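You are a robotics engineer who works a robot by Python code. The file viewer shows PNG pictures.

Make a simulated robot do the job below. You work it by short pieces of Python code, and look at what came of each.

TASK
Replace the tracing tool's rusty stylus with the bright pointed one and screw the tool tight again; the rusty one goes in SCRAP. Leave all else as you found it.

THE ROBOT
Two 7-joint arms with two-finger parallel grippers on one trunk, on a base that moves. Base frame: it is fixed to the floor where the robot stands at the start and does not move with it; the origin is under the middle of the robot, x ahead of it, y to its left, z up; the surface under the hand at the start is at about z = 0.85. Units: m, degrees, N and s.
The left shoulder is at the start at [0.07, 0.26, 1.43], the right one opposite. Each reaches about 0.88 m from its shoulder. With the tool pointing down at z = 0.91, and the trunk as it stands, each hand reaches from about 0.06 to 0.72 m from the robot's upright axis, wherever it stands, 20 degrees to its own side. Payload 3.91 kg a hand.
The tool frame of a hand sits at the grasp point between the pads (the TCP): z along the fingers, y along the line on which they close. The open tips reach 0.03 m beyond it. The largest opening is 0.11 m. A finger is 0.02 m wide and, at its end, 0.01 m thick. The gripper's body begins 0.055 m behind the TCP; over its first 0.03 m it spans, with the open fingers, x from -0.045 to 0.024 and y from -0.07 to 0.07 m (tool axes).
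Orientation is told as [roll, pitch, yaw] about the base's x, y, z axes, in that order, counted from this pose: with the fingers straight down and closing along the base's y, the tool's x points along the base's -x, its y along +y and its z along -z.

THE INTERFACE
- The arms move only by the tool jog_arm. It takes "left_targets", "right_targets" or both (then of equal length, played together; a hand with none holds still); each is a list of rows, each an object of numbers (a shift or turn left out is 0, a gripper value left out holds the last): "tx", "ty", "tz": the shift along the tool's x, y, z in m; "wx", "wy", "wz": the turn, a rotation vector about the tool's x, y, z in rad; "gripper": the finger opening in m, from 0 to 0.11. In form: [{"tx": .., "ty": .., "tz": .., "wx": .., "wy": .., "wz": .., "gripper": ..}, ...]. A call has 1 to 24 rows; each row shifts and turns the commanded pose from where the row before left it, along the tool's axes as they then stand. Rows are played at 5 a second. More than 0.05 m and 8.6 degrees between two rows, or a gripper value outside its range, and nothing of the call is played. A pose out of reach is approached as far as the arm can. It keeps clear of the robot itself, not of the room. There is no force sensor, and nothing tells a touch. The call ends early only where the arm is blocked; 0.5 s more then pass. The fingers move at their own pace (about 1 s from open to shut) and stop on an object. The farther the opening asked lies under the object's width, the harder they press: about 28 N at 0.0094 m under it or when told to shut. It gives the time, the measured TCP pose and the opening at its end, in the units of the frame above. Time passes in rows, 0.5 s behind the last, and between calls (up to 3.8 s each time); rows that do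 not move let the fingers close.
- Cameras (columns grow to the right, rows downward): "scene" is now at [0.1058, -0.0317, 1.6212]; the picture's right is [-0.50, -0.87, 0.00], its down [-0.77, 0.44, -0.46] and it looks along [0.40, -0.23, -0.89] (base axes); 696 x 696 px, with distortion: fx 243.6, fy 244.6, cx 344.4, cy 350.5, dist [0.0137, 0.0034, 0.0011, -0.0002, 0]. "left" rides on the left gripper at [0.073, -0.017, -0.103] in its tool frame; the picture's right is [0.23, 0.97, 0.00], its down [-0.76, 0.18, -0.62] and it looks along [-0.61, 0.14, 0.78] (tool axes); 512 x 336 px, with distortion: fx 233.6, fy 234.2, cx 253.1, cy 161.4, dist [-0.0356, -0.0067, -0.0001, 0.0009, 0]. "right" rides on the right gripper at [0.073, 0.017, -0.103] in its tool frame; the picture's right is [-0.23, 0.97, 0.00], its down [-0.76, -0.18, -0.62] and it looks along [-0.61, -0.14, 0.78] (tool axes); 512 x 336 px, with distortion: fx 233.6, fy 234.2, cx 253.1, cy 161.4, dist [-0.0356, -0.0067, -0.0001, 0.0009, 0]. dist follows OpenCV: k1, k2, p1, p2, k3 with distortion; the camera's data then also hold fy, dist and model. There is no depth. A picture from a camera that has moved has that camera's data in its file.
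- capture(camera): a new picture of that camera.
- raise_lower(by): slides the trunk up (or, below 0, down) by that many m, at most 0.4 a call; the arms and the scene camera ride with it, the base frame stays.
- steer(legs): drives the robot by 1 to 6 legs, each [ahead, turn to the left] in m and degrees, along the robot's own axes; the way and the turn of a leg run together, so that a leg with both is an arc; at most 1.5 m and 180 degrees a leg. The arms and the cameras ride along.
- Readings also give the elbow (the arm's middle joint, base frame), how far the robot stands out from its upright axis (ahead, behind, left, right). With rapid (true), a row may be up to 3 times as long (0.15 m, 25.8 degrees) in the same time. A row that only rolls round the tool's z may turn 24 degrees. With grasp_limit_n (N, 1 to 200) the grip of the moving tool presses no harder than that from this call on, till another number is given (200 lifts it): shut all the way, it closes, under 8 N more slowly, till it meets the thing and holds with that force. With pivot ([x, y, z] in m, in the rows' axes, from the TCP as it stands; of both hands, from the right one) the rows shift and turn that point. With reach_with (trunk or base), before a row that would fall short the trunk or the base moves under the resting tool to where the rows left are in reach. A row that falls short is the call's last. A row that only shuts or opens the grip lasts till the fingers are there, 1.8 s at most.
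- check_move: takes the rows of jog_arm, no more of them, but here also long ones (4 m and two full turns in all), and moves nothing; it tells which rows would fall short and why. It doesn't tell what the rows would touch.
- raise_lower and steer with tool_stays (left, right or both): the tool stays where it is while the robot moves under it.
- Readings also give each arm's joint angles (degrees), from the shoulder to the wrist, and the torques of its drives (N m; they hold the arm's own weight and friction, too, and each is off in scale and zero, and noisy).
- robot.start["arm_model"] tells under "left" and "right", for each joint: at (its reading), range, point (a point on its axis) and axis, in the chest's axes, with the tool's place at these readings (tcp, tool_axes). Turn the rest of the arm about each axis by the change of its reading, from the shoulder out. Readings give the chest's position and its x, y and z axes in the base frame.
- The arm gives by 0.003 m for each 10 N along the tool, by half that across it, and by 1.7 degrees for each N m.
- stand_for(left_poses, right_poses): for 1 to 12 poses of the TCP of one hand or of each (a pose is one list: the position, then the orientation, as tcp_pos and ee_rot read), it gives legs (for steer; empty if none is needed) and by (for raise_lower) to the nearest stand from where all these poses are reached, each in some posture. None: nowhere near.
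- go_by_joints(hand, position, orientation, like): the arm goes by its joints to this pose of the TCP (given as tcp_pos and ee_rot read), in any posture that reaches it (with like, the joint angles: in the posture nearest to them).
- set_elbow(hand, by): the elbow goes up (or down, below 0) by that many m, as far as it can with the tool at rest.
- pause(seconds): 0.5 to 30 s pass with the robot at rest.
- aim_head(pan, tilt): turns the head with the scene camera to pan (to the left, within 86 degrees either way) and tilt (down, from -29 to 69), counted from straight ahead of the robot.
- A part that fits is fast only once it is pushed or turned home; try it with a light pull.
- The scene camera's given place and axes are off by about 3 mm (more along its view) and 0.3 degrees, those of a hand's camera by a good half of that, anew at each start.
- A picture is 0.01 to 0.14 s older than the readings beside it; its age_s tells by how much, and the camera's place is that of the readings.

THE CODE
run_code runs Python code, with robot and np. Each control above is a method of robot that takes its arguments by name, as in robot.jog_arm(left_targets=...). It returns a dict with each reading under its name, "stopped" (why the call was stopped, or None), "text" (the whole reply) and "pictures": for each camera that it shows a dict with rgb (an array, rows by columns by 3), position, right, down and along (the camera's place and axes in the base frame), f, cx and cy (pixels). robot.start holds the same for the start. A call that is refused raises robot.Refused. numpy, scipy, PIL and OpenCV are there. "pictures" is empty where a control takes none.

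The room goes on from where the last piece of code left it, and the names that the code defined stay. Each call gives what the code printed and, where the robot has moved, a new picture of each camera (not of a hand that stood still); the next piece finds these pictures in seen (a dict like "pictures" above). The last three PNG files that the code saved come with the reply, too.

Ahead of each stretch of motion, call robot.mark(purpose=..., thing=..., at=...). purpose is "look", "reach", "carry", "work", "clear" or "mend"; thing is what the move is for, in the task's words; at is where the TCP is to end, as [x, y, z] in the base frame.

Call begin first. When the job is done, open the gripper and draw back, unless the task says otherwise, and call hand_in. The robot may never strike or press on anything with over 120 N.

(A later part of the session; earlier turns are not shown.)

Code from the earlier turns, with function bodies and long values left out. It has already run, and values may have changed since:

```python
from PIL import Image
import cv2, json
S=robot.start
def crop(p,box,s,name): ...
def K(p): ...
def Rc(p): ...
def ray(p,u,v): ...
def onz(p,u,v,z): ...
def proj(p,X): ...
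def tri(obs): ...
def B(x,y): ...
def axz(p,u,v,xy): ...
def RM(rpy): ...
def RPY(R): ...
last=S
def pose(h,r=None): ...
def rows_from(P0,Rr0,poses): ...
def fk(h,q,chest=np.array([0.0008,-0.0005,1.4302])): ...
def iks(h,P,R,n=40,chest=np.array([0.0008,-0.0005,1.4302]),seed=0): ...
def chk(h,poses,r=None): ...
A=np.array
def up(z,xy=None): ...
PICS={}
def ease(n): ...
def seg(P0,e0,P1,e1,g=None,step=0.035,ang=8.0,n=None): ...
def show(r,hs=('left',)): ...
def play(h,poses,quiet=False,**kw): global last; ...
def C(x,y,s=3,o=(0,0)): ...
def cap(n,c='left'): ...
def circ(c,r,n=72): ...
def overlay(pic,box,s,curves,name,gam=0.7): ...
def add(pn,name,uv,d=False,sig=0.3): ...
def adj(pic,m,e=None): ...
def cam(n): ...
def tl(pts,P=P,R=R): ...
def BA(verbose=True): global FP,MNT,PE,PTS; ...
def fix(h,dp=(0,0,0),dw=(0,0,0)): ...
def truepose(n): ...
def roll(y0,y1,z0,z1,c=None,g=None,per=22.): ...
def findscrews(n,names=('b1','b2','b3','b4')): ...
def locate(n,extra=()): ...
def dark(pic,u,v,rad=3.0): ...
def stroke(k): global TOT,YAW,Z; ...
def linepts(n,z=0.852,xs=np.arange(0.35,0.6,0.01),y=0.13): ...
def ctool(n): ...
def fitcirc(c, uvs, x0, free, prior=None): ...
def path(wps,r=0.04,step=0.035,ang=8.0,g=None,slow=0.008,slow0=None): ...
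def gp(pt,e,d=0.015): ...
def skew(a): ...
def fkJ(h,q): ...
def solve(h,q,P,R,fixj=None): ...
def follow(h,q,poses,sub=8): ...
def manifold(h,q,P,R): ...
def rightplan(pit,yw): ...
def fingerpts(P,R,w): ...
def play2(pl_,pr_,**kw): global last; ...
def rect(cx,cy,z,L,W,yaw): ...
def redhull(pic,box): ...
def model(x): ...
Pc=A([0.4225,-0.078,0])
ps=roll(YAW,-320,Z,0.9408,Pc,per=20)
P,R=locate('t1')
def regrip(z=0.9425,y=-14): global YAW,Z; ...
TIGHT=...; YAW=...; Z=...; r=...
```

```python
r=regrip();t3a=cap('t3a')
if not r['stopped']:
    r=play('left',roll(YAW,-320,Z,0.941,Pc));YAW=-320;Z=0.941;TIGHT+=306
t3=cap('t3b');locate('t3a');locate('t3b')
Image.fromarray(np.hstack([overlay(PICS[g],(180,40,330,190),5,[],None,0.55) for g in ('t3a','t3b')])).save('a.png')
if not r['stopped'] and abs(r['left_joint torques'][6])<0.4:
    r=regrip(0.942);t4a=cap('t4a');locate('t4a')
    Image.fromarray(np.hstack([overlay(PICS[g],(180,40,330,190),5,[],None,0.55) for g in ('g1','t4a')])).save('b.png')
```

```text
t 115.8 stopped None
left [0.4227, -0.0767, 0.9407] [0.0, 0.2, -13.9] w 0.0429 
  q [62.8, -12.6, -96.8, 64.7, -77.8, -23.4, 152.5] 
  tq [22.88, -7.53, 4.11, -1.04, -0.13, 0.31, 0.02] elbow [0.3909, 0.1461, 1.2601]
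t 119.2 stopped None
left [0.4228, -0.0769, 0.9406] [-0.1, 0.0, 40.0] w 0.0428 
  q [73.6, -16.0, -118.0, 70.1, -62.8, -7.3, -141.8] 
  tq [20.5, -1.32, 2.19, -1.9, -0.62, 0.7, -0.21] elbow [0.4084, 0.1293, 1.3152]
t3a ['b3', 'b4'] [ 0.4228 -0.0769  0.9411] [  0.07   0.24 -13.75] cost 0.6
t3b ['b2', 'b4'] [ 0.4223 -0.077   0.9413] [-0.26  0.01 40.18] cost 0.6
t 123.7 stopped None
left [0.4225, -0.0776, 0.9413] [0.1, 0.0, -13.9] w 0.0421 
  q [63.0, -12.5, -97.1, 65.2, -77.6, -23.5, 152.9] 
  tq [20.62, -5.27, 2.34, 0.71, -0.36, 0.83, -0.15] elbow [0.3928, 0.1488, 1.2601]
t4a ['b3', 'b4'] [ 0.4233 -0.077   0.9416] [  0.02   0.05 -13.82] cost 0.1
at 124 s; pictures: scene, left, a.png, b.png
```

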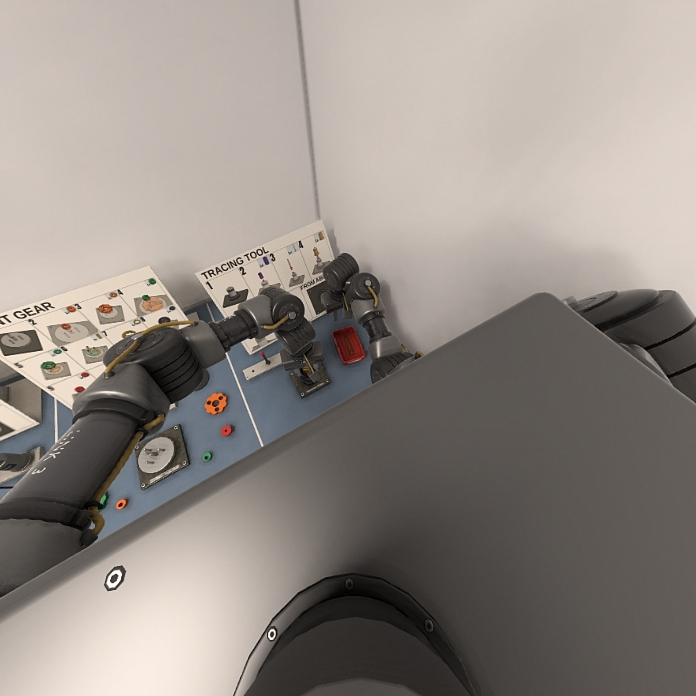

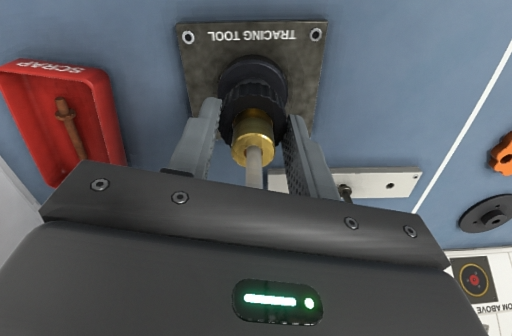

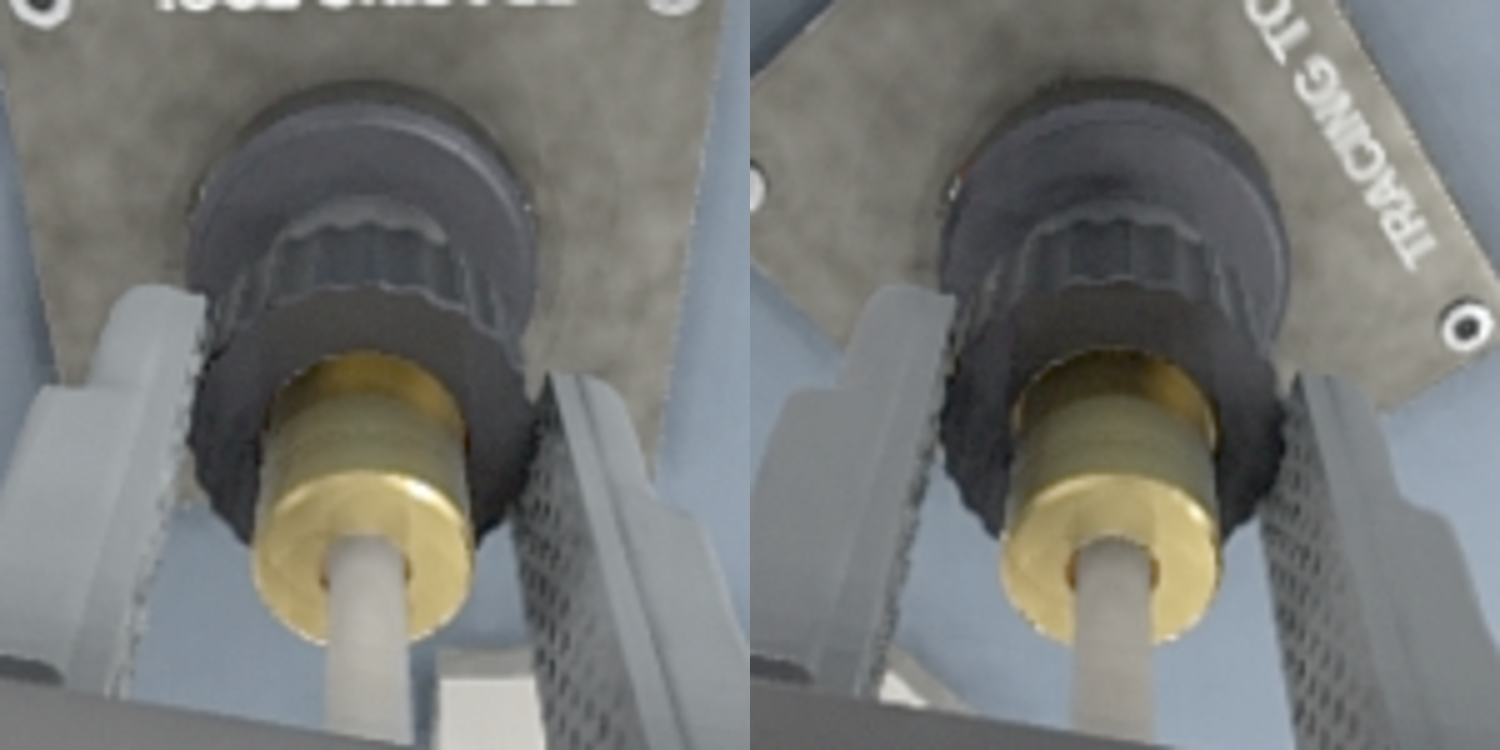

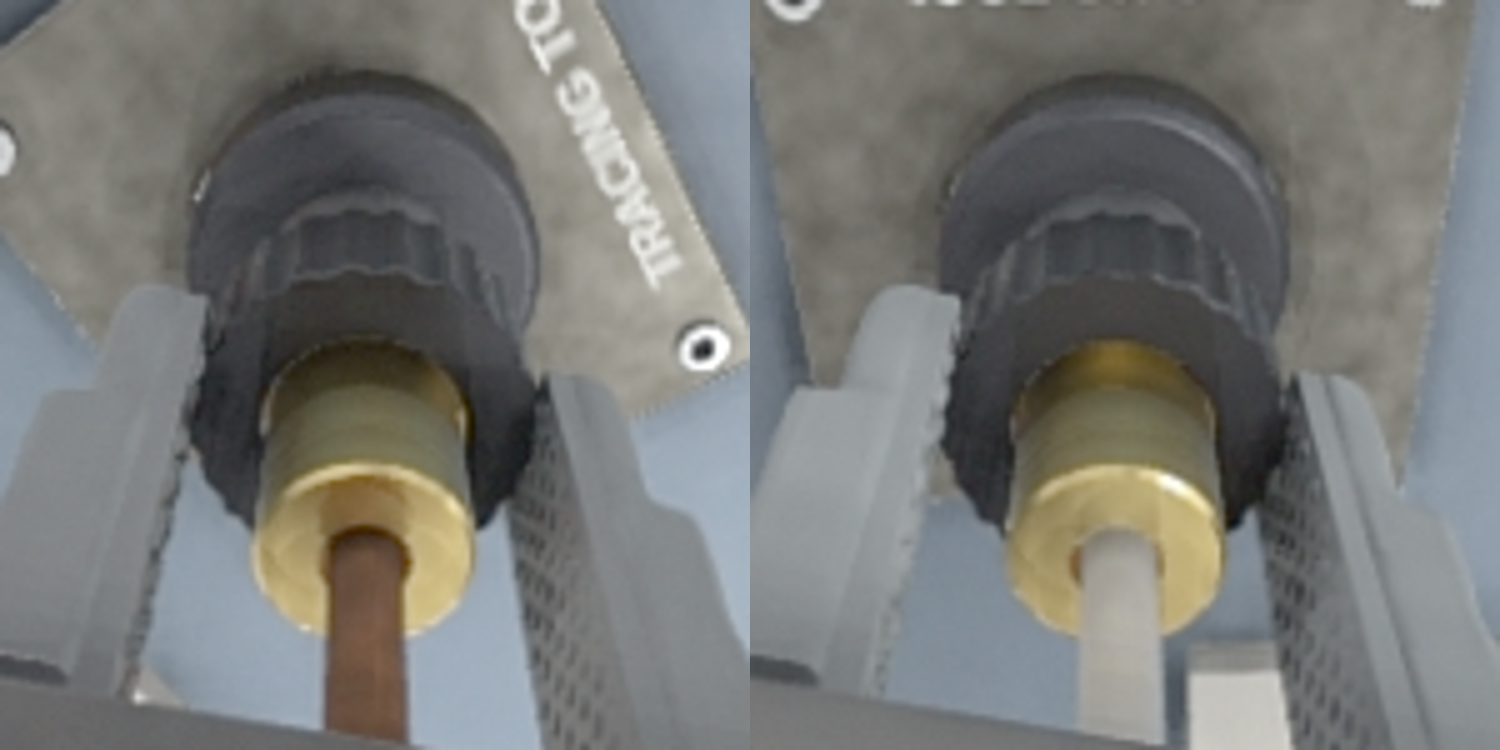

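```python
def ribs(n):
    return overlay(PICS[n],(215,70,295,115),6,[],None,0.5)
ims=[ribs('t4a')];w0=last['left_width']
def step(d,k):
    global YAW,Z,TIGHT
    n=max(1,int(np.ceil(d/15)));z1=Z-0.0015*d/360
    r=play('left',[(up(Z+(z1-Z)*s,Pc),RM([0,0,YAW-d*s]),None) for s in np.arange(1,n+1)/n],quiet=True);YAW-=d;Z=z1;TIGHT+=d
    lag=(r['left_ee_rot'][2]-YAW+180)%360-180
    cap('f%d'%k);ims.append(ribs('f%d'%k))
    print(TIGHT,'yaw',YAW,'lag %.1f'%lag,'w',r['left_width'],'tq',r['left_joint torques'],'z',r['left_tcp_pos'][2],r['stopped'])
    return r,lag
for k in range(7):
    r,lag=step(40,k)
    if r['stopped'] or lag>0.6 or r['left_joint torques'][6]<-0.5 or abs(r['left_width']-w0)>0.0005: break
while len(ims)%3: ims.append(ims[0]*0)
Image.fromarray(np.vstack([np.hstack(ims[i:i+3]) for i in range(0,len(ims),3)])).save('a.png')
```

```text
958 yaw -54 lag 0.2 w 0.0421 tq [20.48, -5.59, 2.38, 0.41, -0.28, 0.83, -0.15] z 0.9411 None
998 yaw -94 lag -0.1 w 0.0421 tq [20.4, -4.47, 2.63, -0.22, -0.35, 0.98, -0.18] z 0.941 None
1038 yaw -134 lag 0.1 w 0.0421 tq [19.86, -4.24, 3.07, -0.7, -0.42, 1.41, -0.19] z 0.9408 None
1078 yaw -174 lag 0.2 w 0.0421 tq [19.28, -2.43, 2.58, -1.25, -0.3, 0.88, -0.31] z 0.9404 None
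1118 yaw -214 lag 0.3 w 0.0433 tq [20.66, -3.48, 2.98, -2.5, 0.01, 0.36, -0.15] z 0.9403 None
at 130 s; pictures: scene, left, a.png
```

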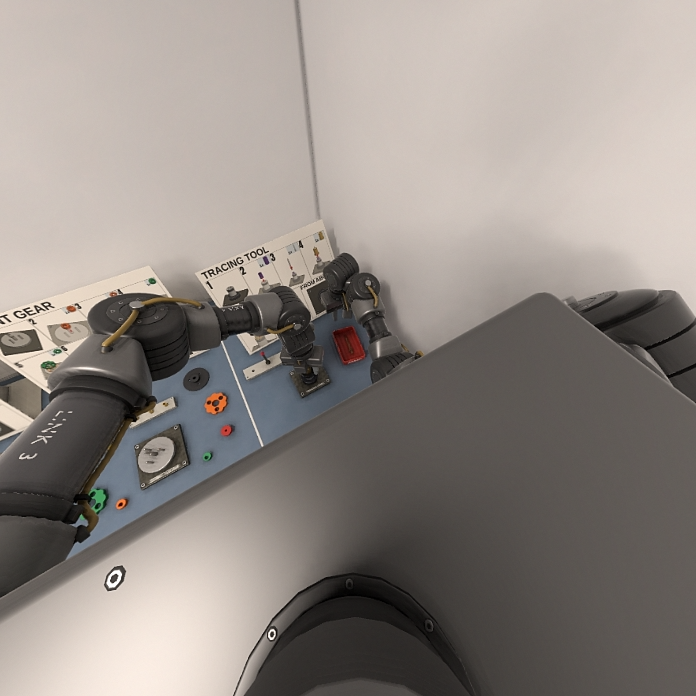

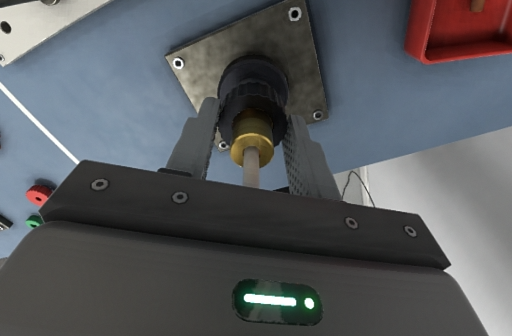

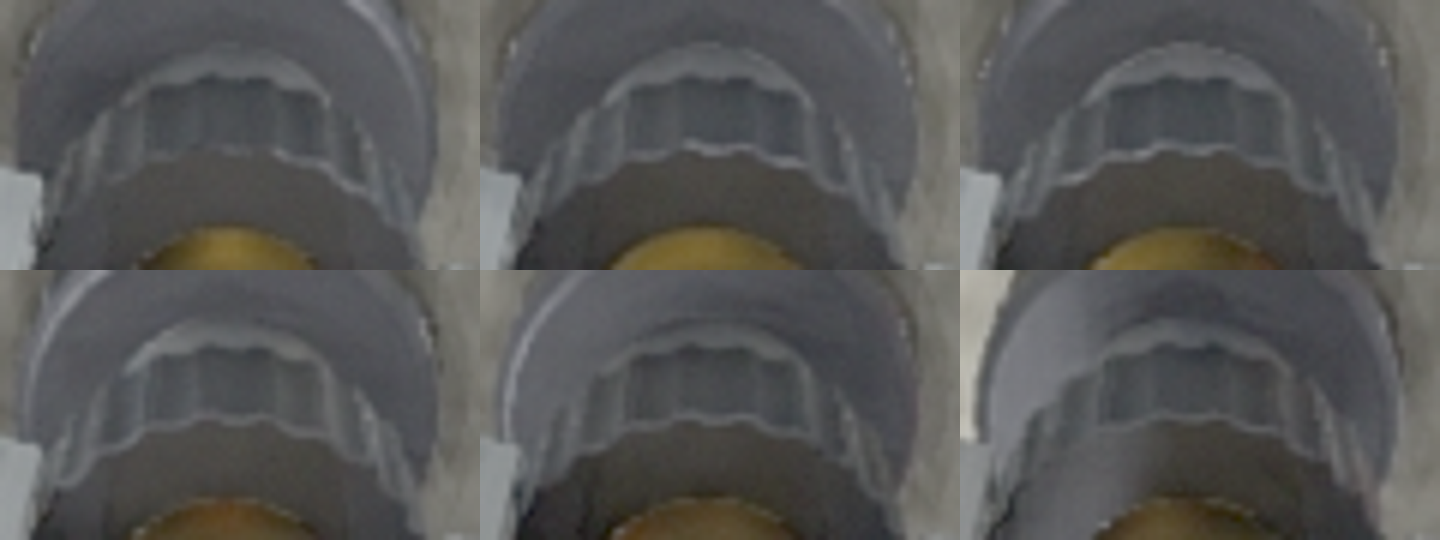

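```python
def unwrap(n):
    ct=ctool(n);a=np.radians(np.linspace(-60,60,480));zs=np.linspace(0.045,0.015,90)
    X=A([[0.0213*np.cos(t),0.0213*np.sin(t),z] for z in zs for t in a]);uv=proj(ct,X).reshape(90,480,2).astype(np.float32)
    im=cv2.remap(ct['rgb'],uv[...,0].copy(),uv[...,1].copy(),cv2.INTER_CUBIC).astype(float)
    return np.clip(im/np.percentile(im,98)*230,0,255).astype(np.uint8)
for k in (5,6): r,lag=step(4,k)
im=np.vstack([unwrap(n) for n in ('t4a','f2','f3','f4','f5','f6')]);Image.fromarray(cv2.resize(im,None,fx=2,fy=2)).save('a.png')
```

```text
1122 yaw -218 lag 0.6 w 0.043 tq [21.06, -3.22, 3.88, -1.26, 0.07, 0.48, -0.29] z 0.9403 None
1126 yaw -222 lag 0.5 w 0.0429 tq [20.05, -3.32, 4.68, -1.26, -0.01, 0.45, -0.12] z 0.9403 None
at 131 s; pictures: scene, left, a.png
```

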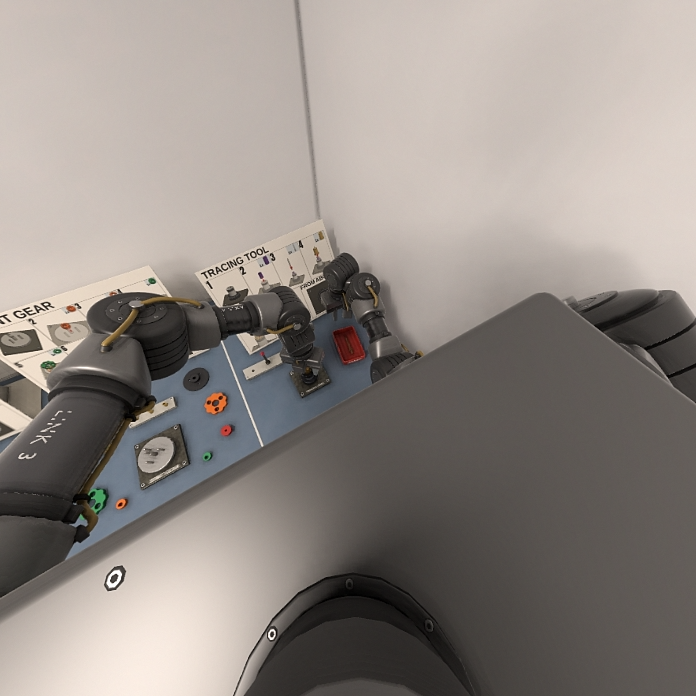

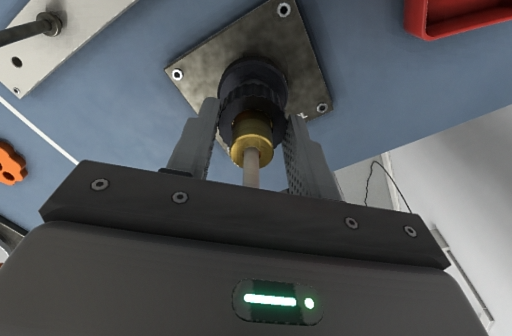

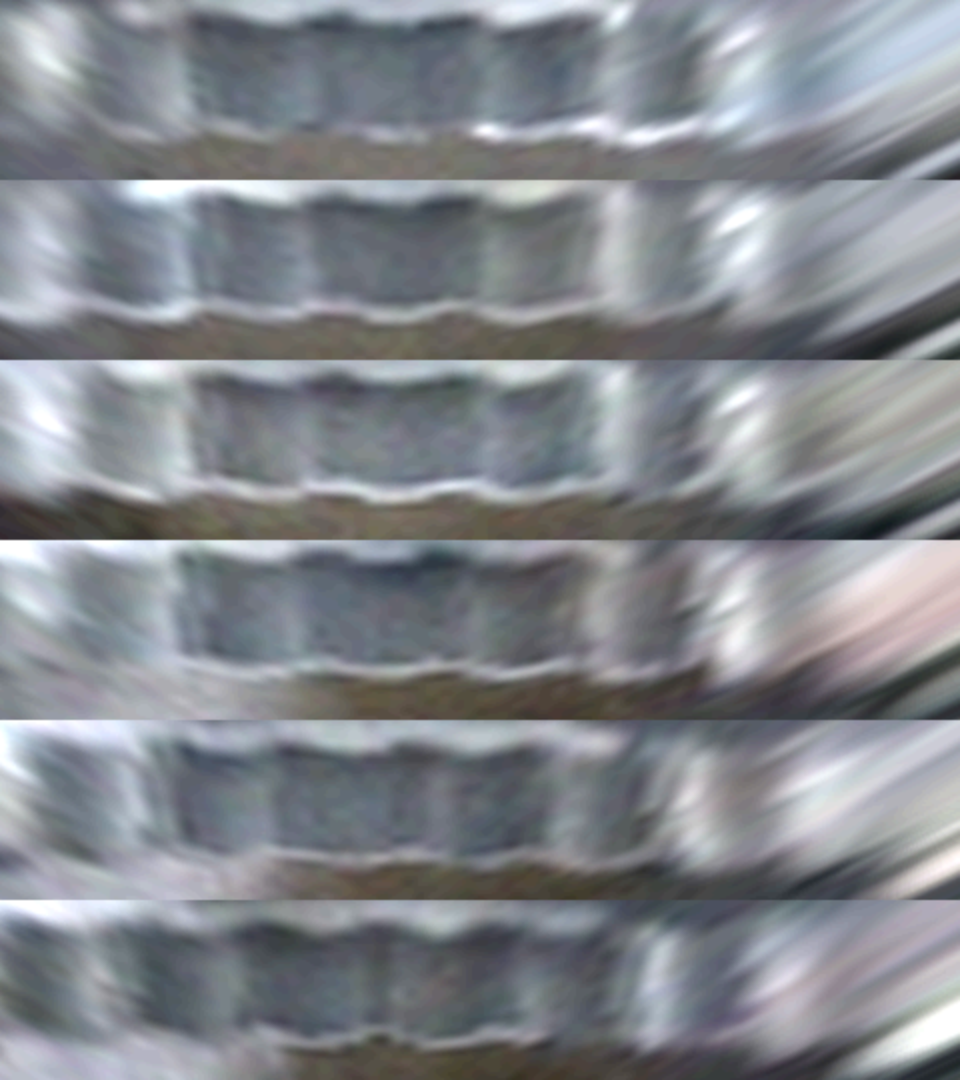

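```python
im=np.vstack([unwrap(n) for n in ('w4','g1','g2','g3','f3','f6')]);Image.fromarray(cv2.resize(im,None,fx=2,fy=2)).save('a.png')
Image.fromarray(np.hstack([overlay(PICS[g],(205,50,305,175),7,[],None,0.55) for g in ('g2','f6')])).save('b.png')
for n in ('g1','f3','f4','f5','f6'):
    P,R=locate(n)
```

```text
g1 ['b2', 'b3', 'b4'] [ 0.424  -0.0761  0.9404] [ 0.23  0.07 45.21] cost 40.5
f3 ['b1', 'b2', 'b4'] [ 0.4226 -0.0776  0.9412] [  -0.05   -0.06 -173.7 ] cost 8.2
f4 ['b1', 'b2', 'b3', 'b4'] [ 0.4222 -0.0774  0.9411] [ -0.23  -0.08 146.37] cost 1.9
f5 ['b1', 'b2', 'b3', 'b4'] [ 0.4225 -0.0776  0.9409] [ -0.29   0.21 142.8 ] cost 5.2
f6 ['b1', 'b2', 'b3', 'b4'] [ 0.4227 -0.0777  0.9412] [ -0.14   0.17 138.82] cost 18.4
at 131 s; pictures: a.png, b.png
```

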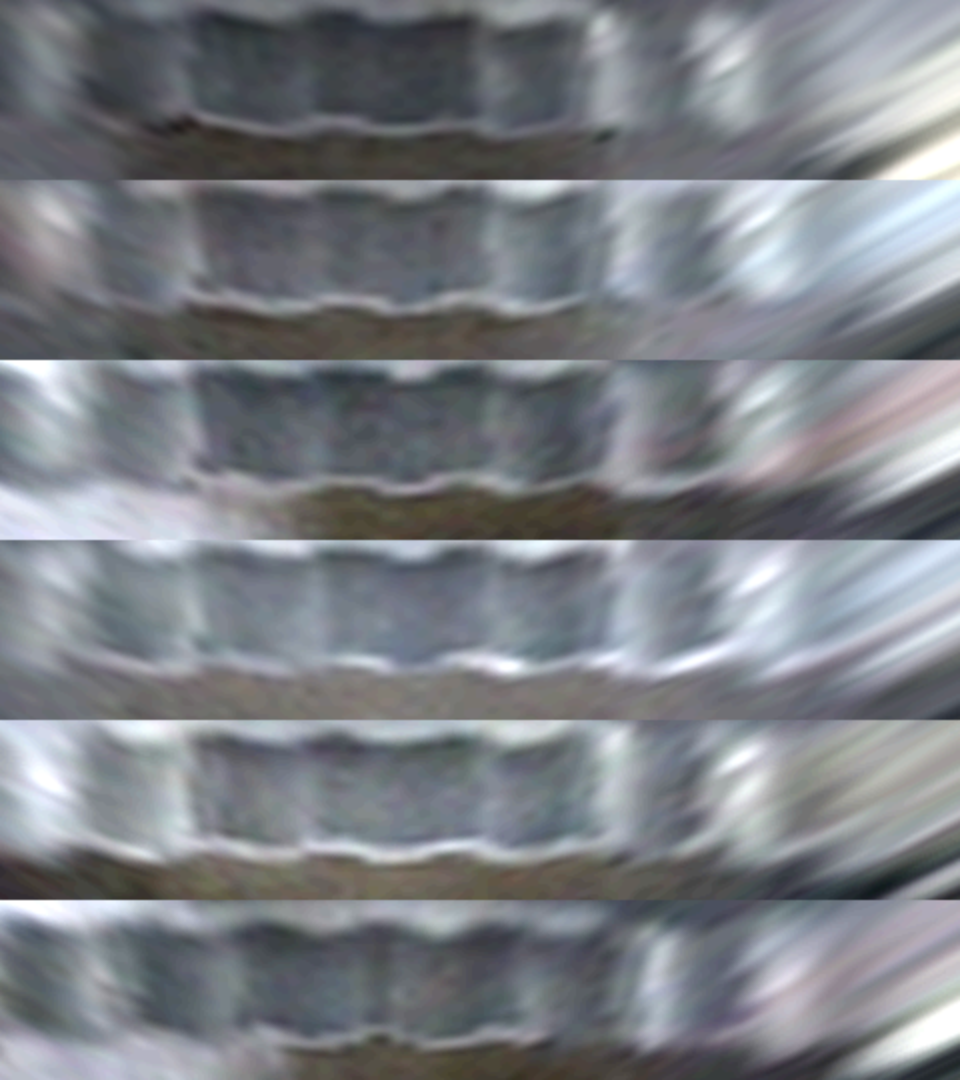

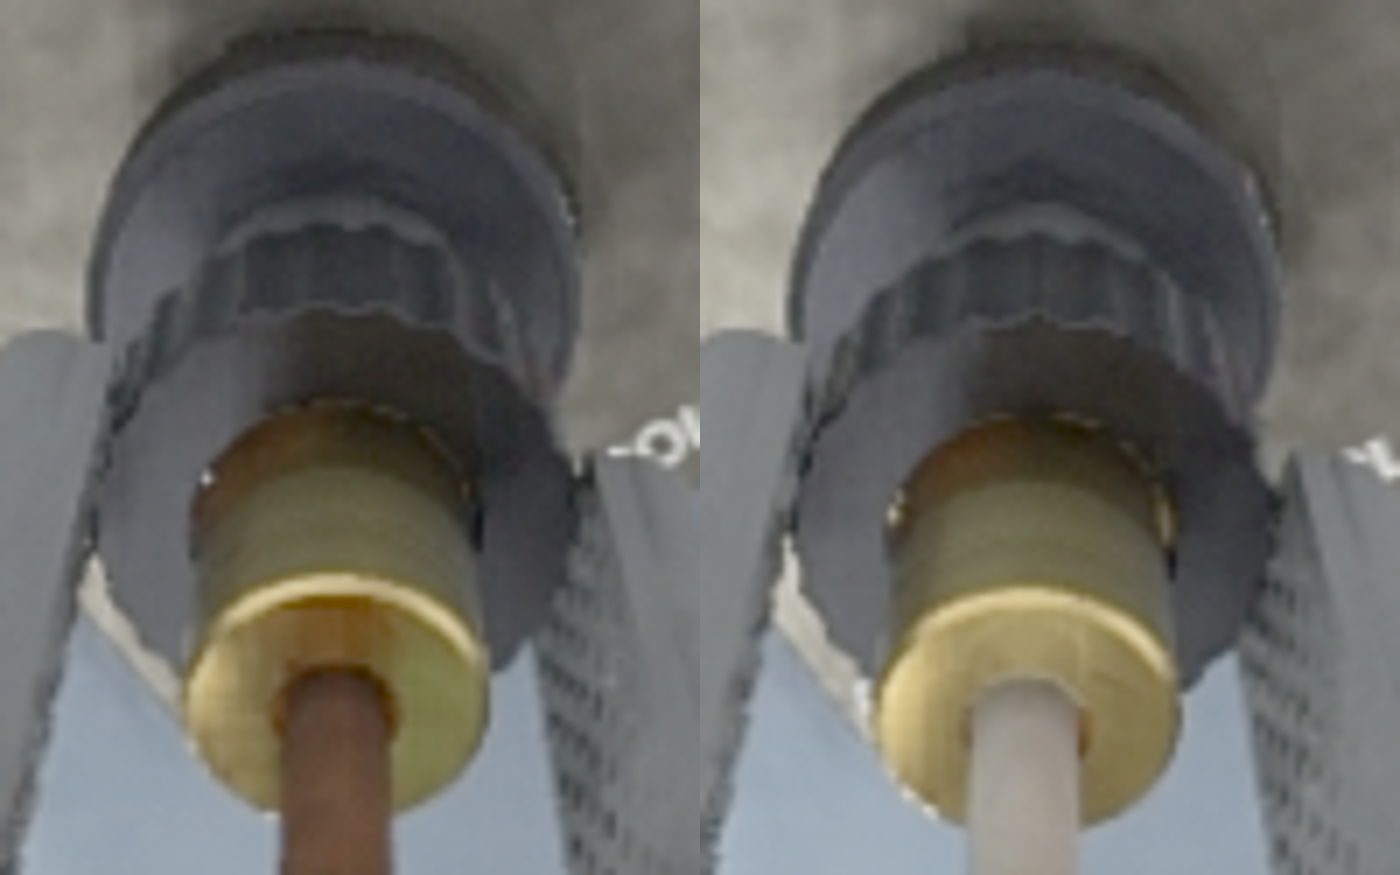

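```python
robot.mark(purpose='work',thing="tracing tool's nut (light pull to check it)",at=list(up(Z,Pc)))
r=play('left',[(up(Z+0.0018,Pc),RM([0,0,YAW+0.5]),None),(up(Z+0.0036,Pc),RM([0,0,YAW+0.5]),None)])
cap('p1');locate('p1')
Image.fromarray(np.hstack([overlay(PICS[g],(205,50,305,175),7,[],None,0.55) for g in ('f6','p1')])).save('a.png')
```

```text
t 131.5 stopped None
left [0.422, -0.0768, 0.9403] [-0.1, 0.1, 138.4] w 0.0426 
  q [73.4, -15.7, -116.7, 70.3, -64.1, -8.1, -43.7] 
  tq [22.85, -5.32, 4.02, -1.71, -0.37, 0.76, -0.16] elbow [0.4074, 0.1292, 1.3123]
p1 ['b1', 'b2', 'b3', 'b4'] [ 0.4227 -0.0778  0.9413] [ -0.11   0.19 138.53] cost 18.0
at 132 s; pictures: scene, a.png
```

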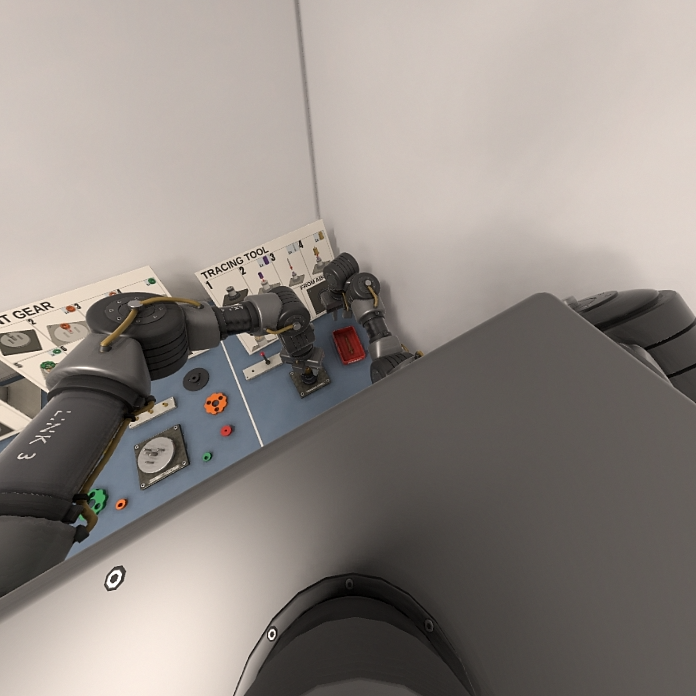

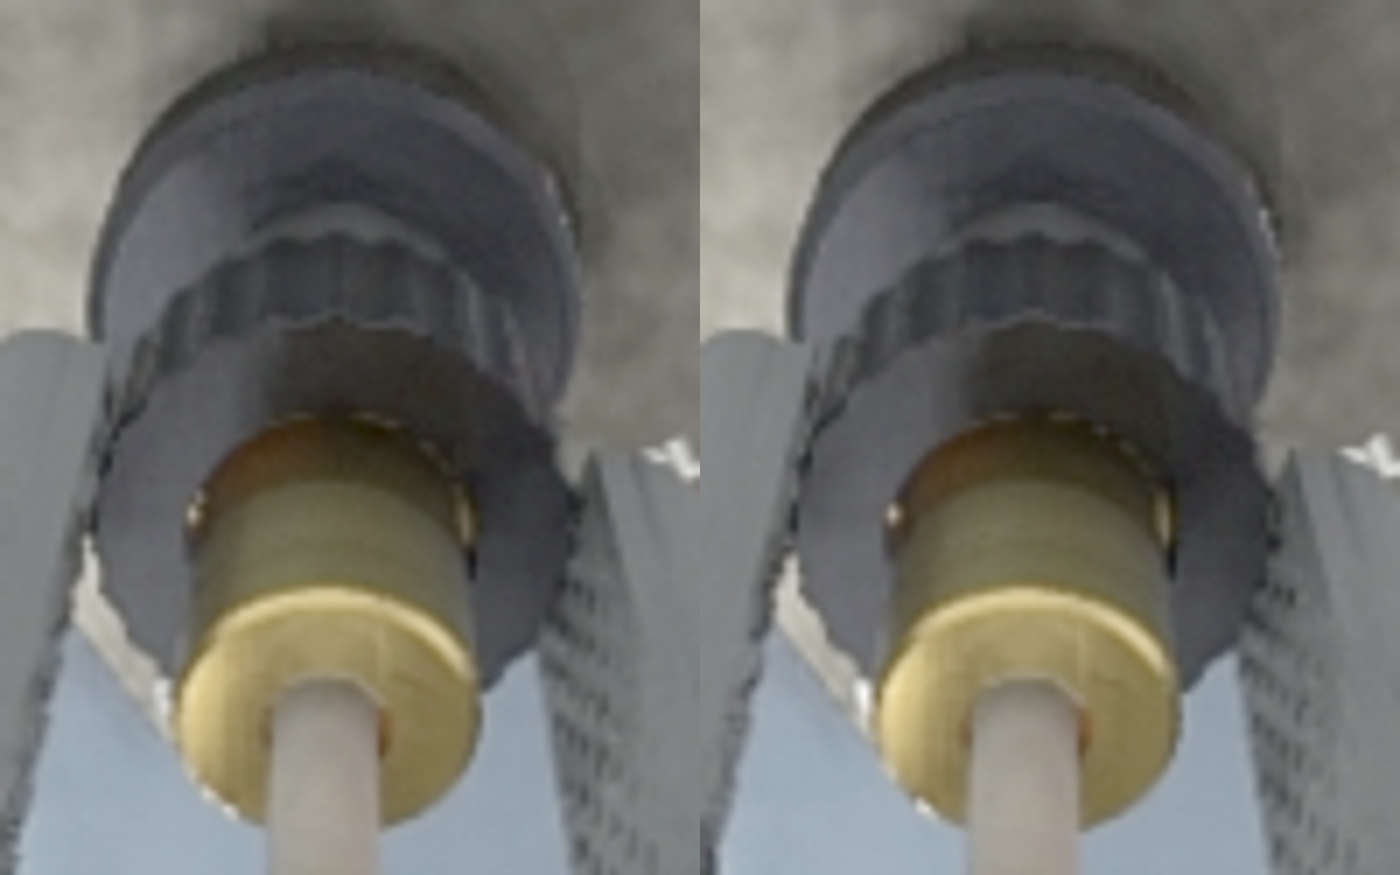

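```python
END=A([0.47,0.05,1.07])
robot.mark(purpose='clear',thing="tracing tool",at=list(END))
y0=YAW+0.5
ps=[(up(0.942,Pc),RM([0,0,y0]),0.08)]+path([(up(0.942,Pc),[0,0,y0]),(up(1.07,Pc),[0,0,y0+25]),(END,[0,0,-150])],r=0.035,slow=0.01,slow0=0.012,g=0.08)
print(len(ps),chk('left',ps));print(A([q[0] for q in ps]))
r=play('left',ps)
e1=cap('e1');sc=robot.capture(camera='scene')['pictures']['scene']
overlay(e1,(0,0,512,220),3,[],'a.png',0.9)
box=(0,290,380,580)
Image.fromarray(np.hstack([overlay(q,box,2.2,[],None,1) for q in (S['pictures']['scene'],sc)])).save('b.png')
```

```text
13 every row is in reach
[[ 0.4225 -0.078   0.942 ]
 [ 0.4225 -0.078   0.9536]
 [ 0.4225 -0.078   0.9744]
 [ 0.4225 -0.078   1.0081]
 [ 0.4226 -0.0776  1.0418]
 [ 0.4263 -0.0678  1.0631]
 [ 0.4328 -0.0502  1.0698]
 [ 0.4407 -0.0291  1.07  ]
 [ 0.4485 -0.0079  1.07  ]
 [ 0.4564  0.0134  1.07  ]
 [ 0.4637  0.033   1.07  ]
 [ 0.4677  0.0439  1.07  ]
 [ 0.47    0.05    1.07  ]]
t 134.5 stopped None
left [0.4699, 0.0513, 1.0692] [0.0, -0.1, -149.9] w 0.0795 
  q [88.9, 5.9, -109.7, 96.7, -70.4, -3.2, 30.5] 
  tq [23.84, 0.41, 4.31, -2.54, -0.18, 0.41, -0.12] elbow [0.4504, 0.2718, 1.4163]
at 134 s; pictures: scene, left, a.png, b.png
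```

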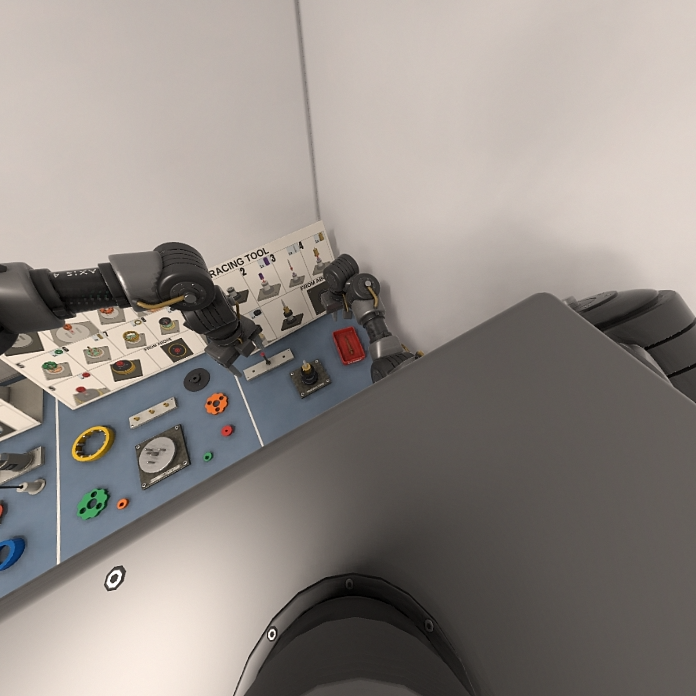

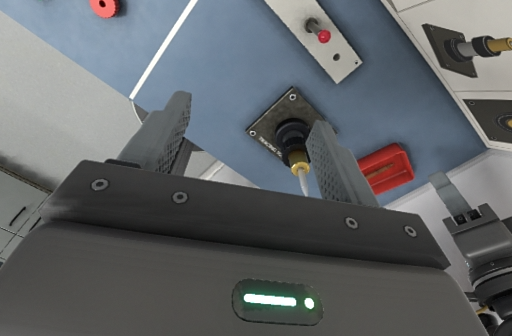

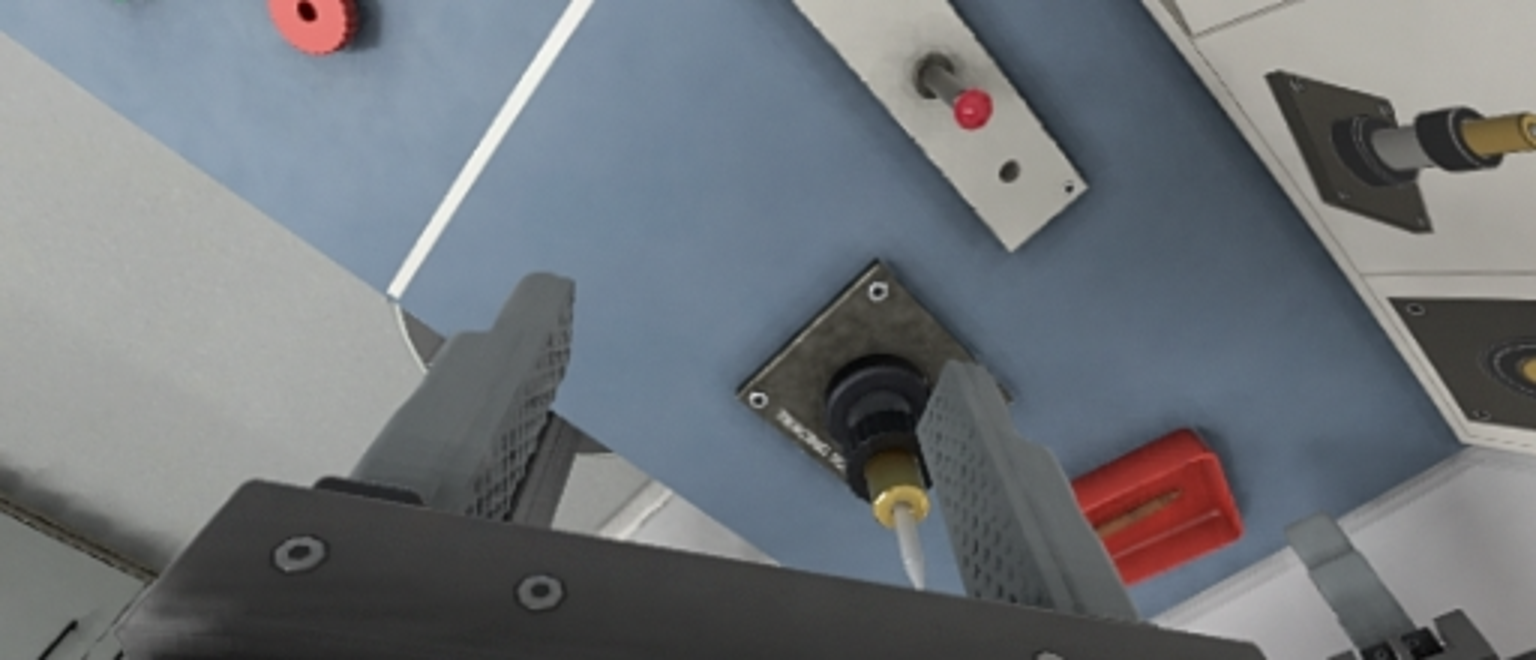

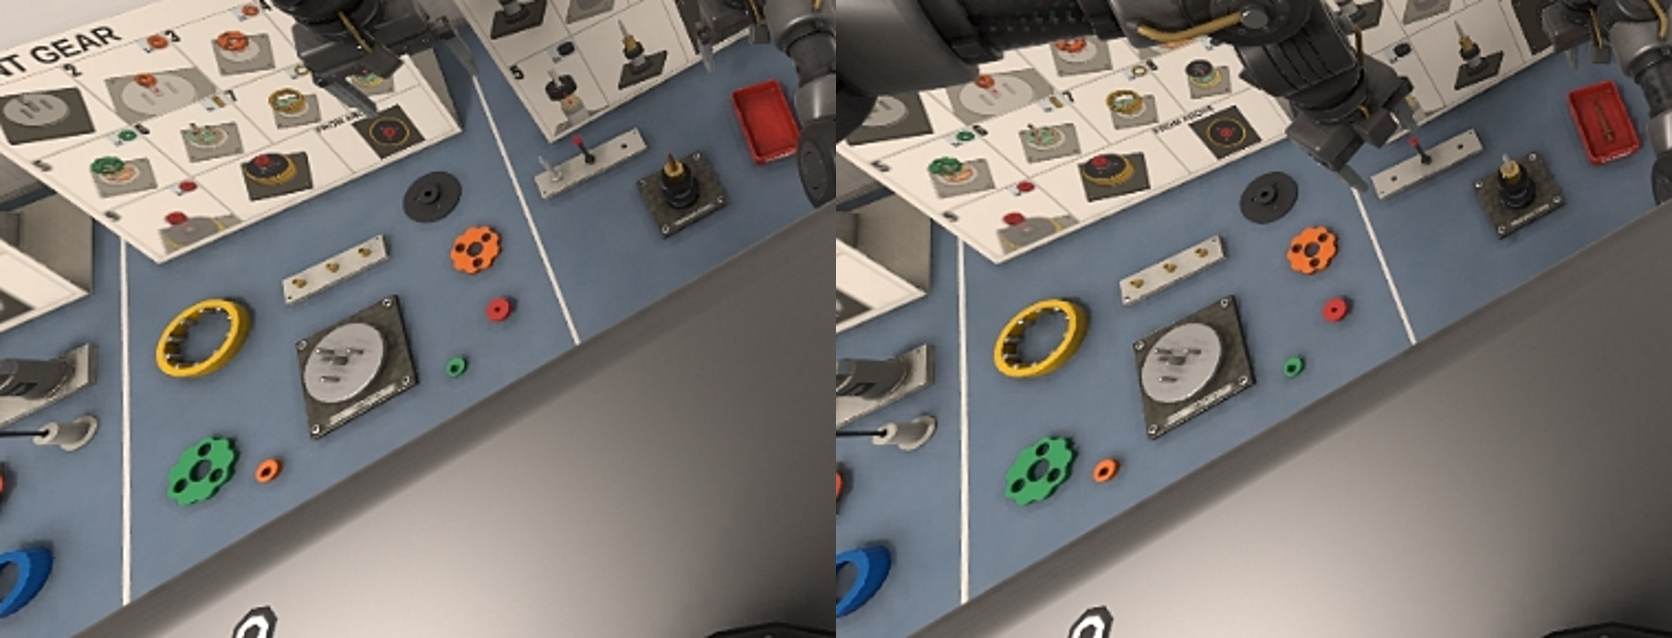

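Request:
hand_in()

```text
Handed in.
```

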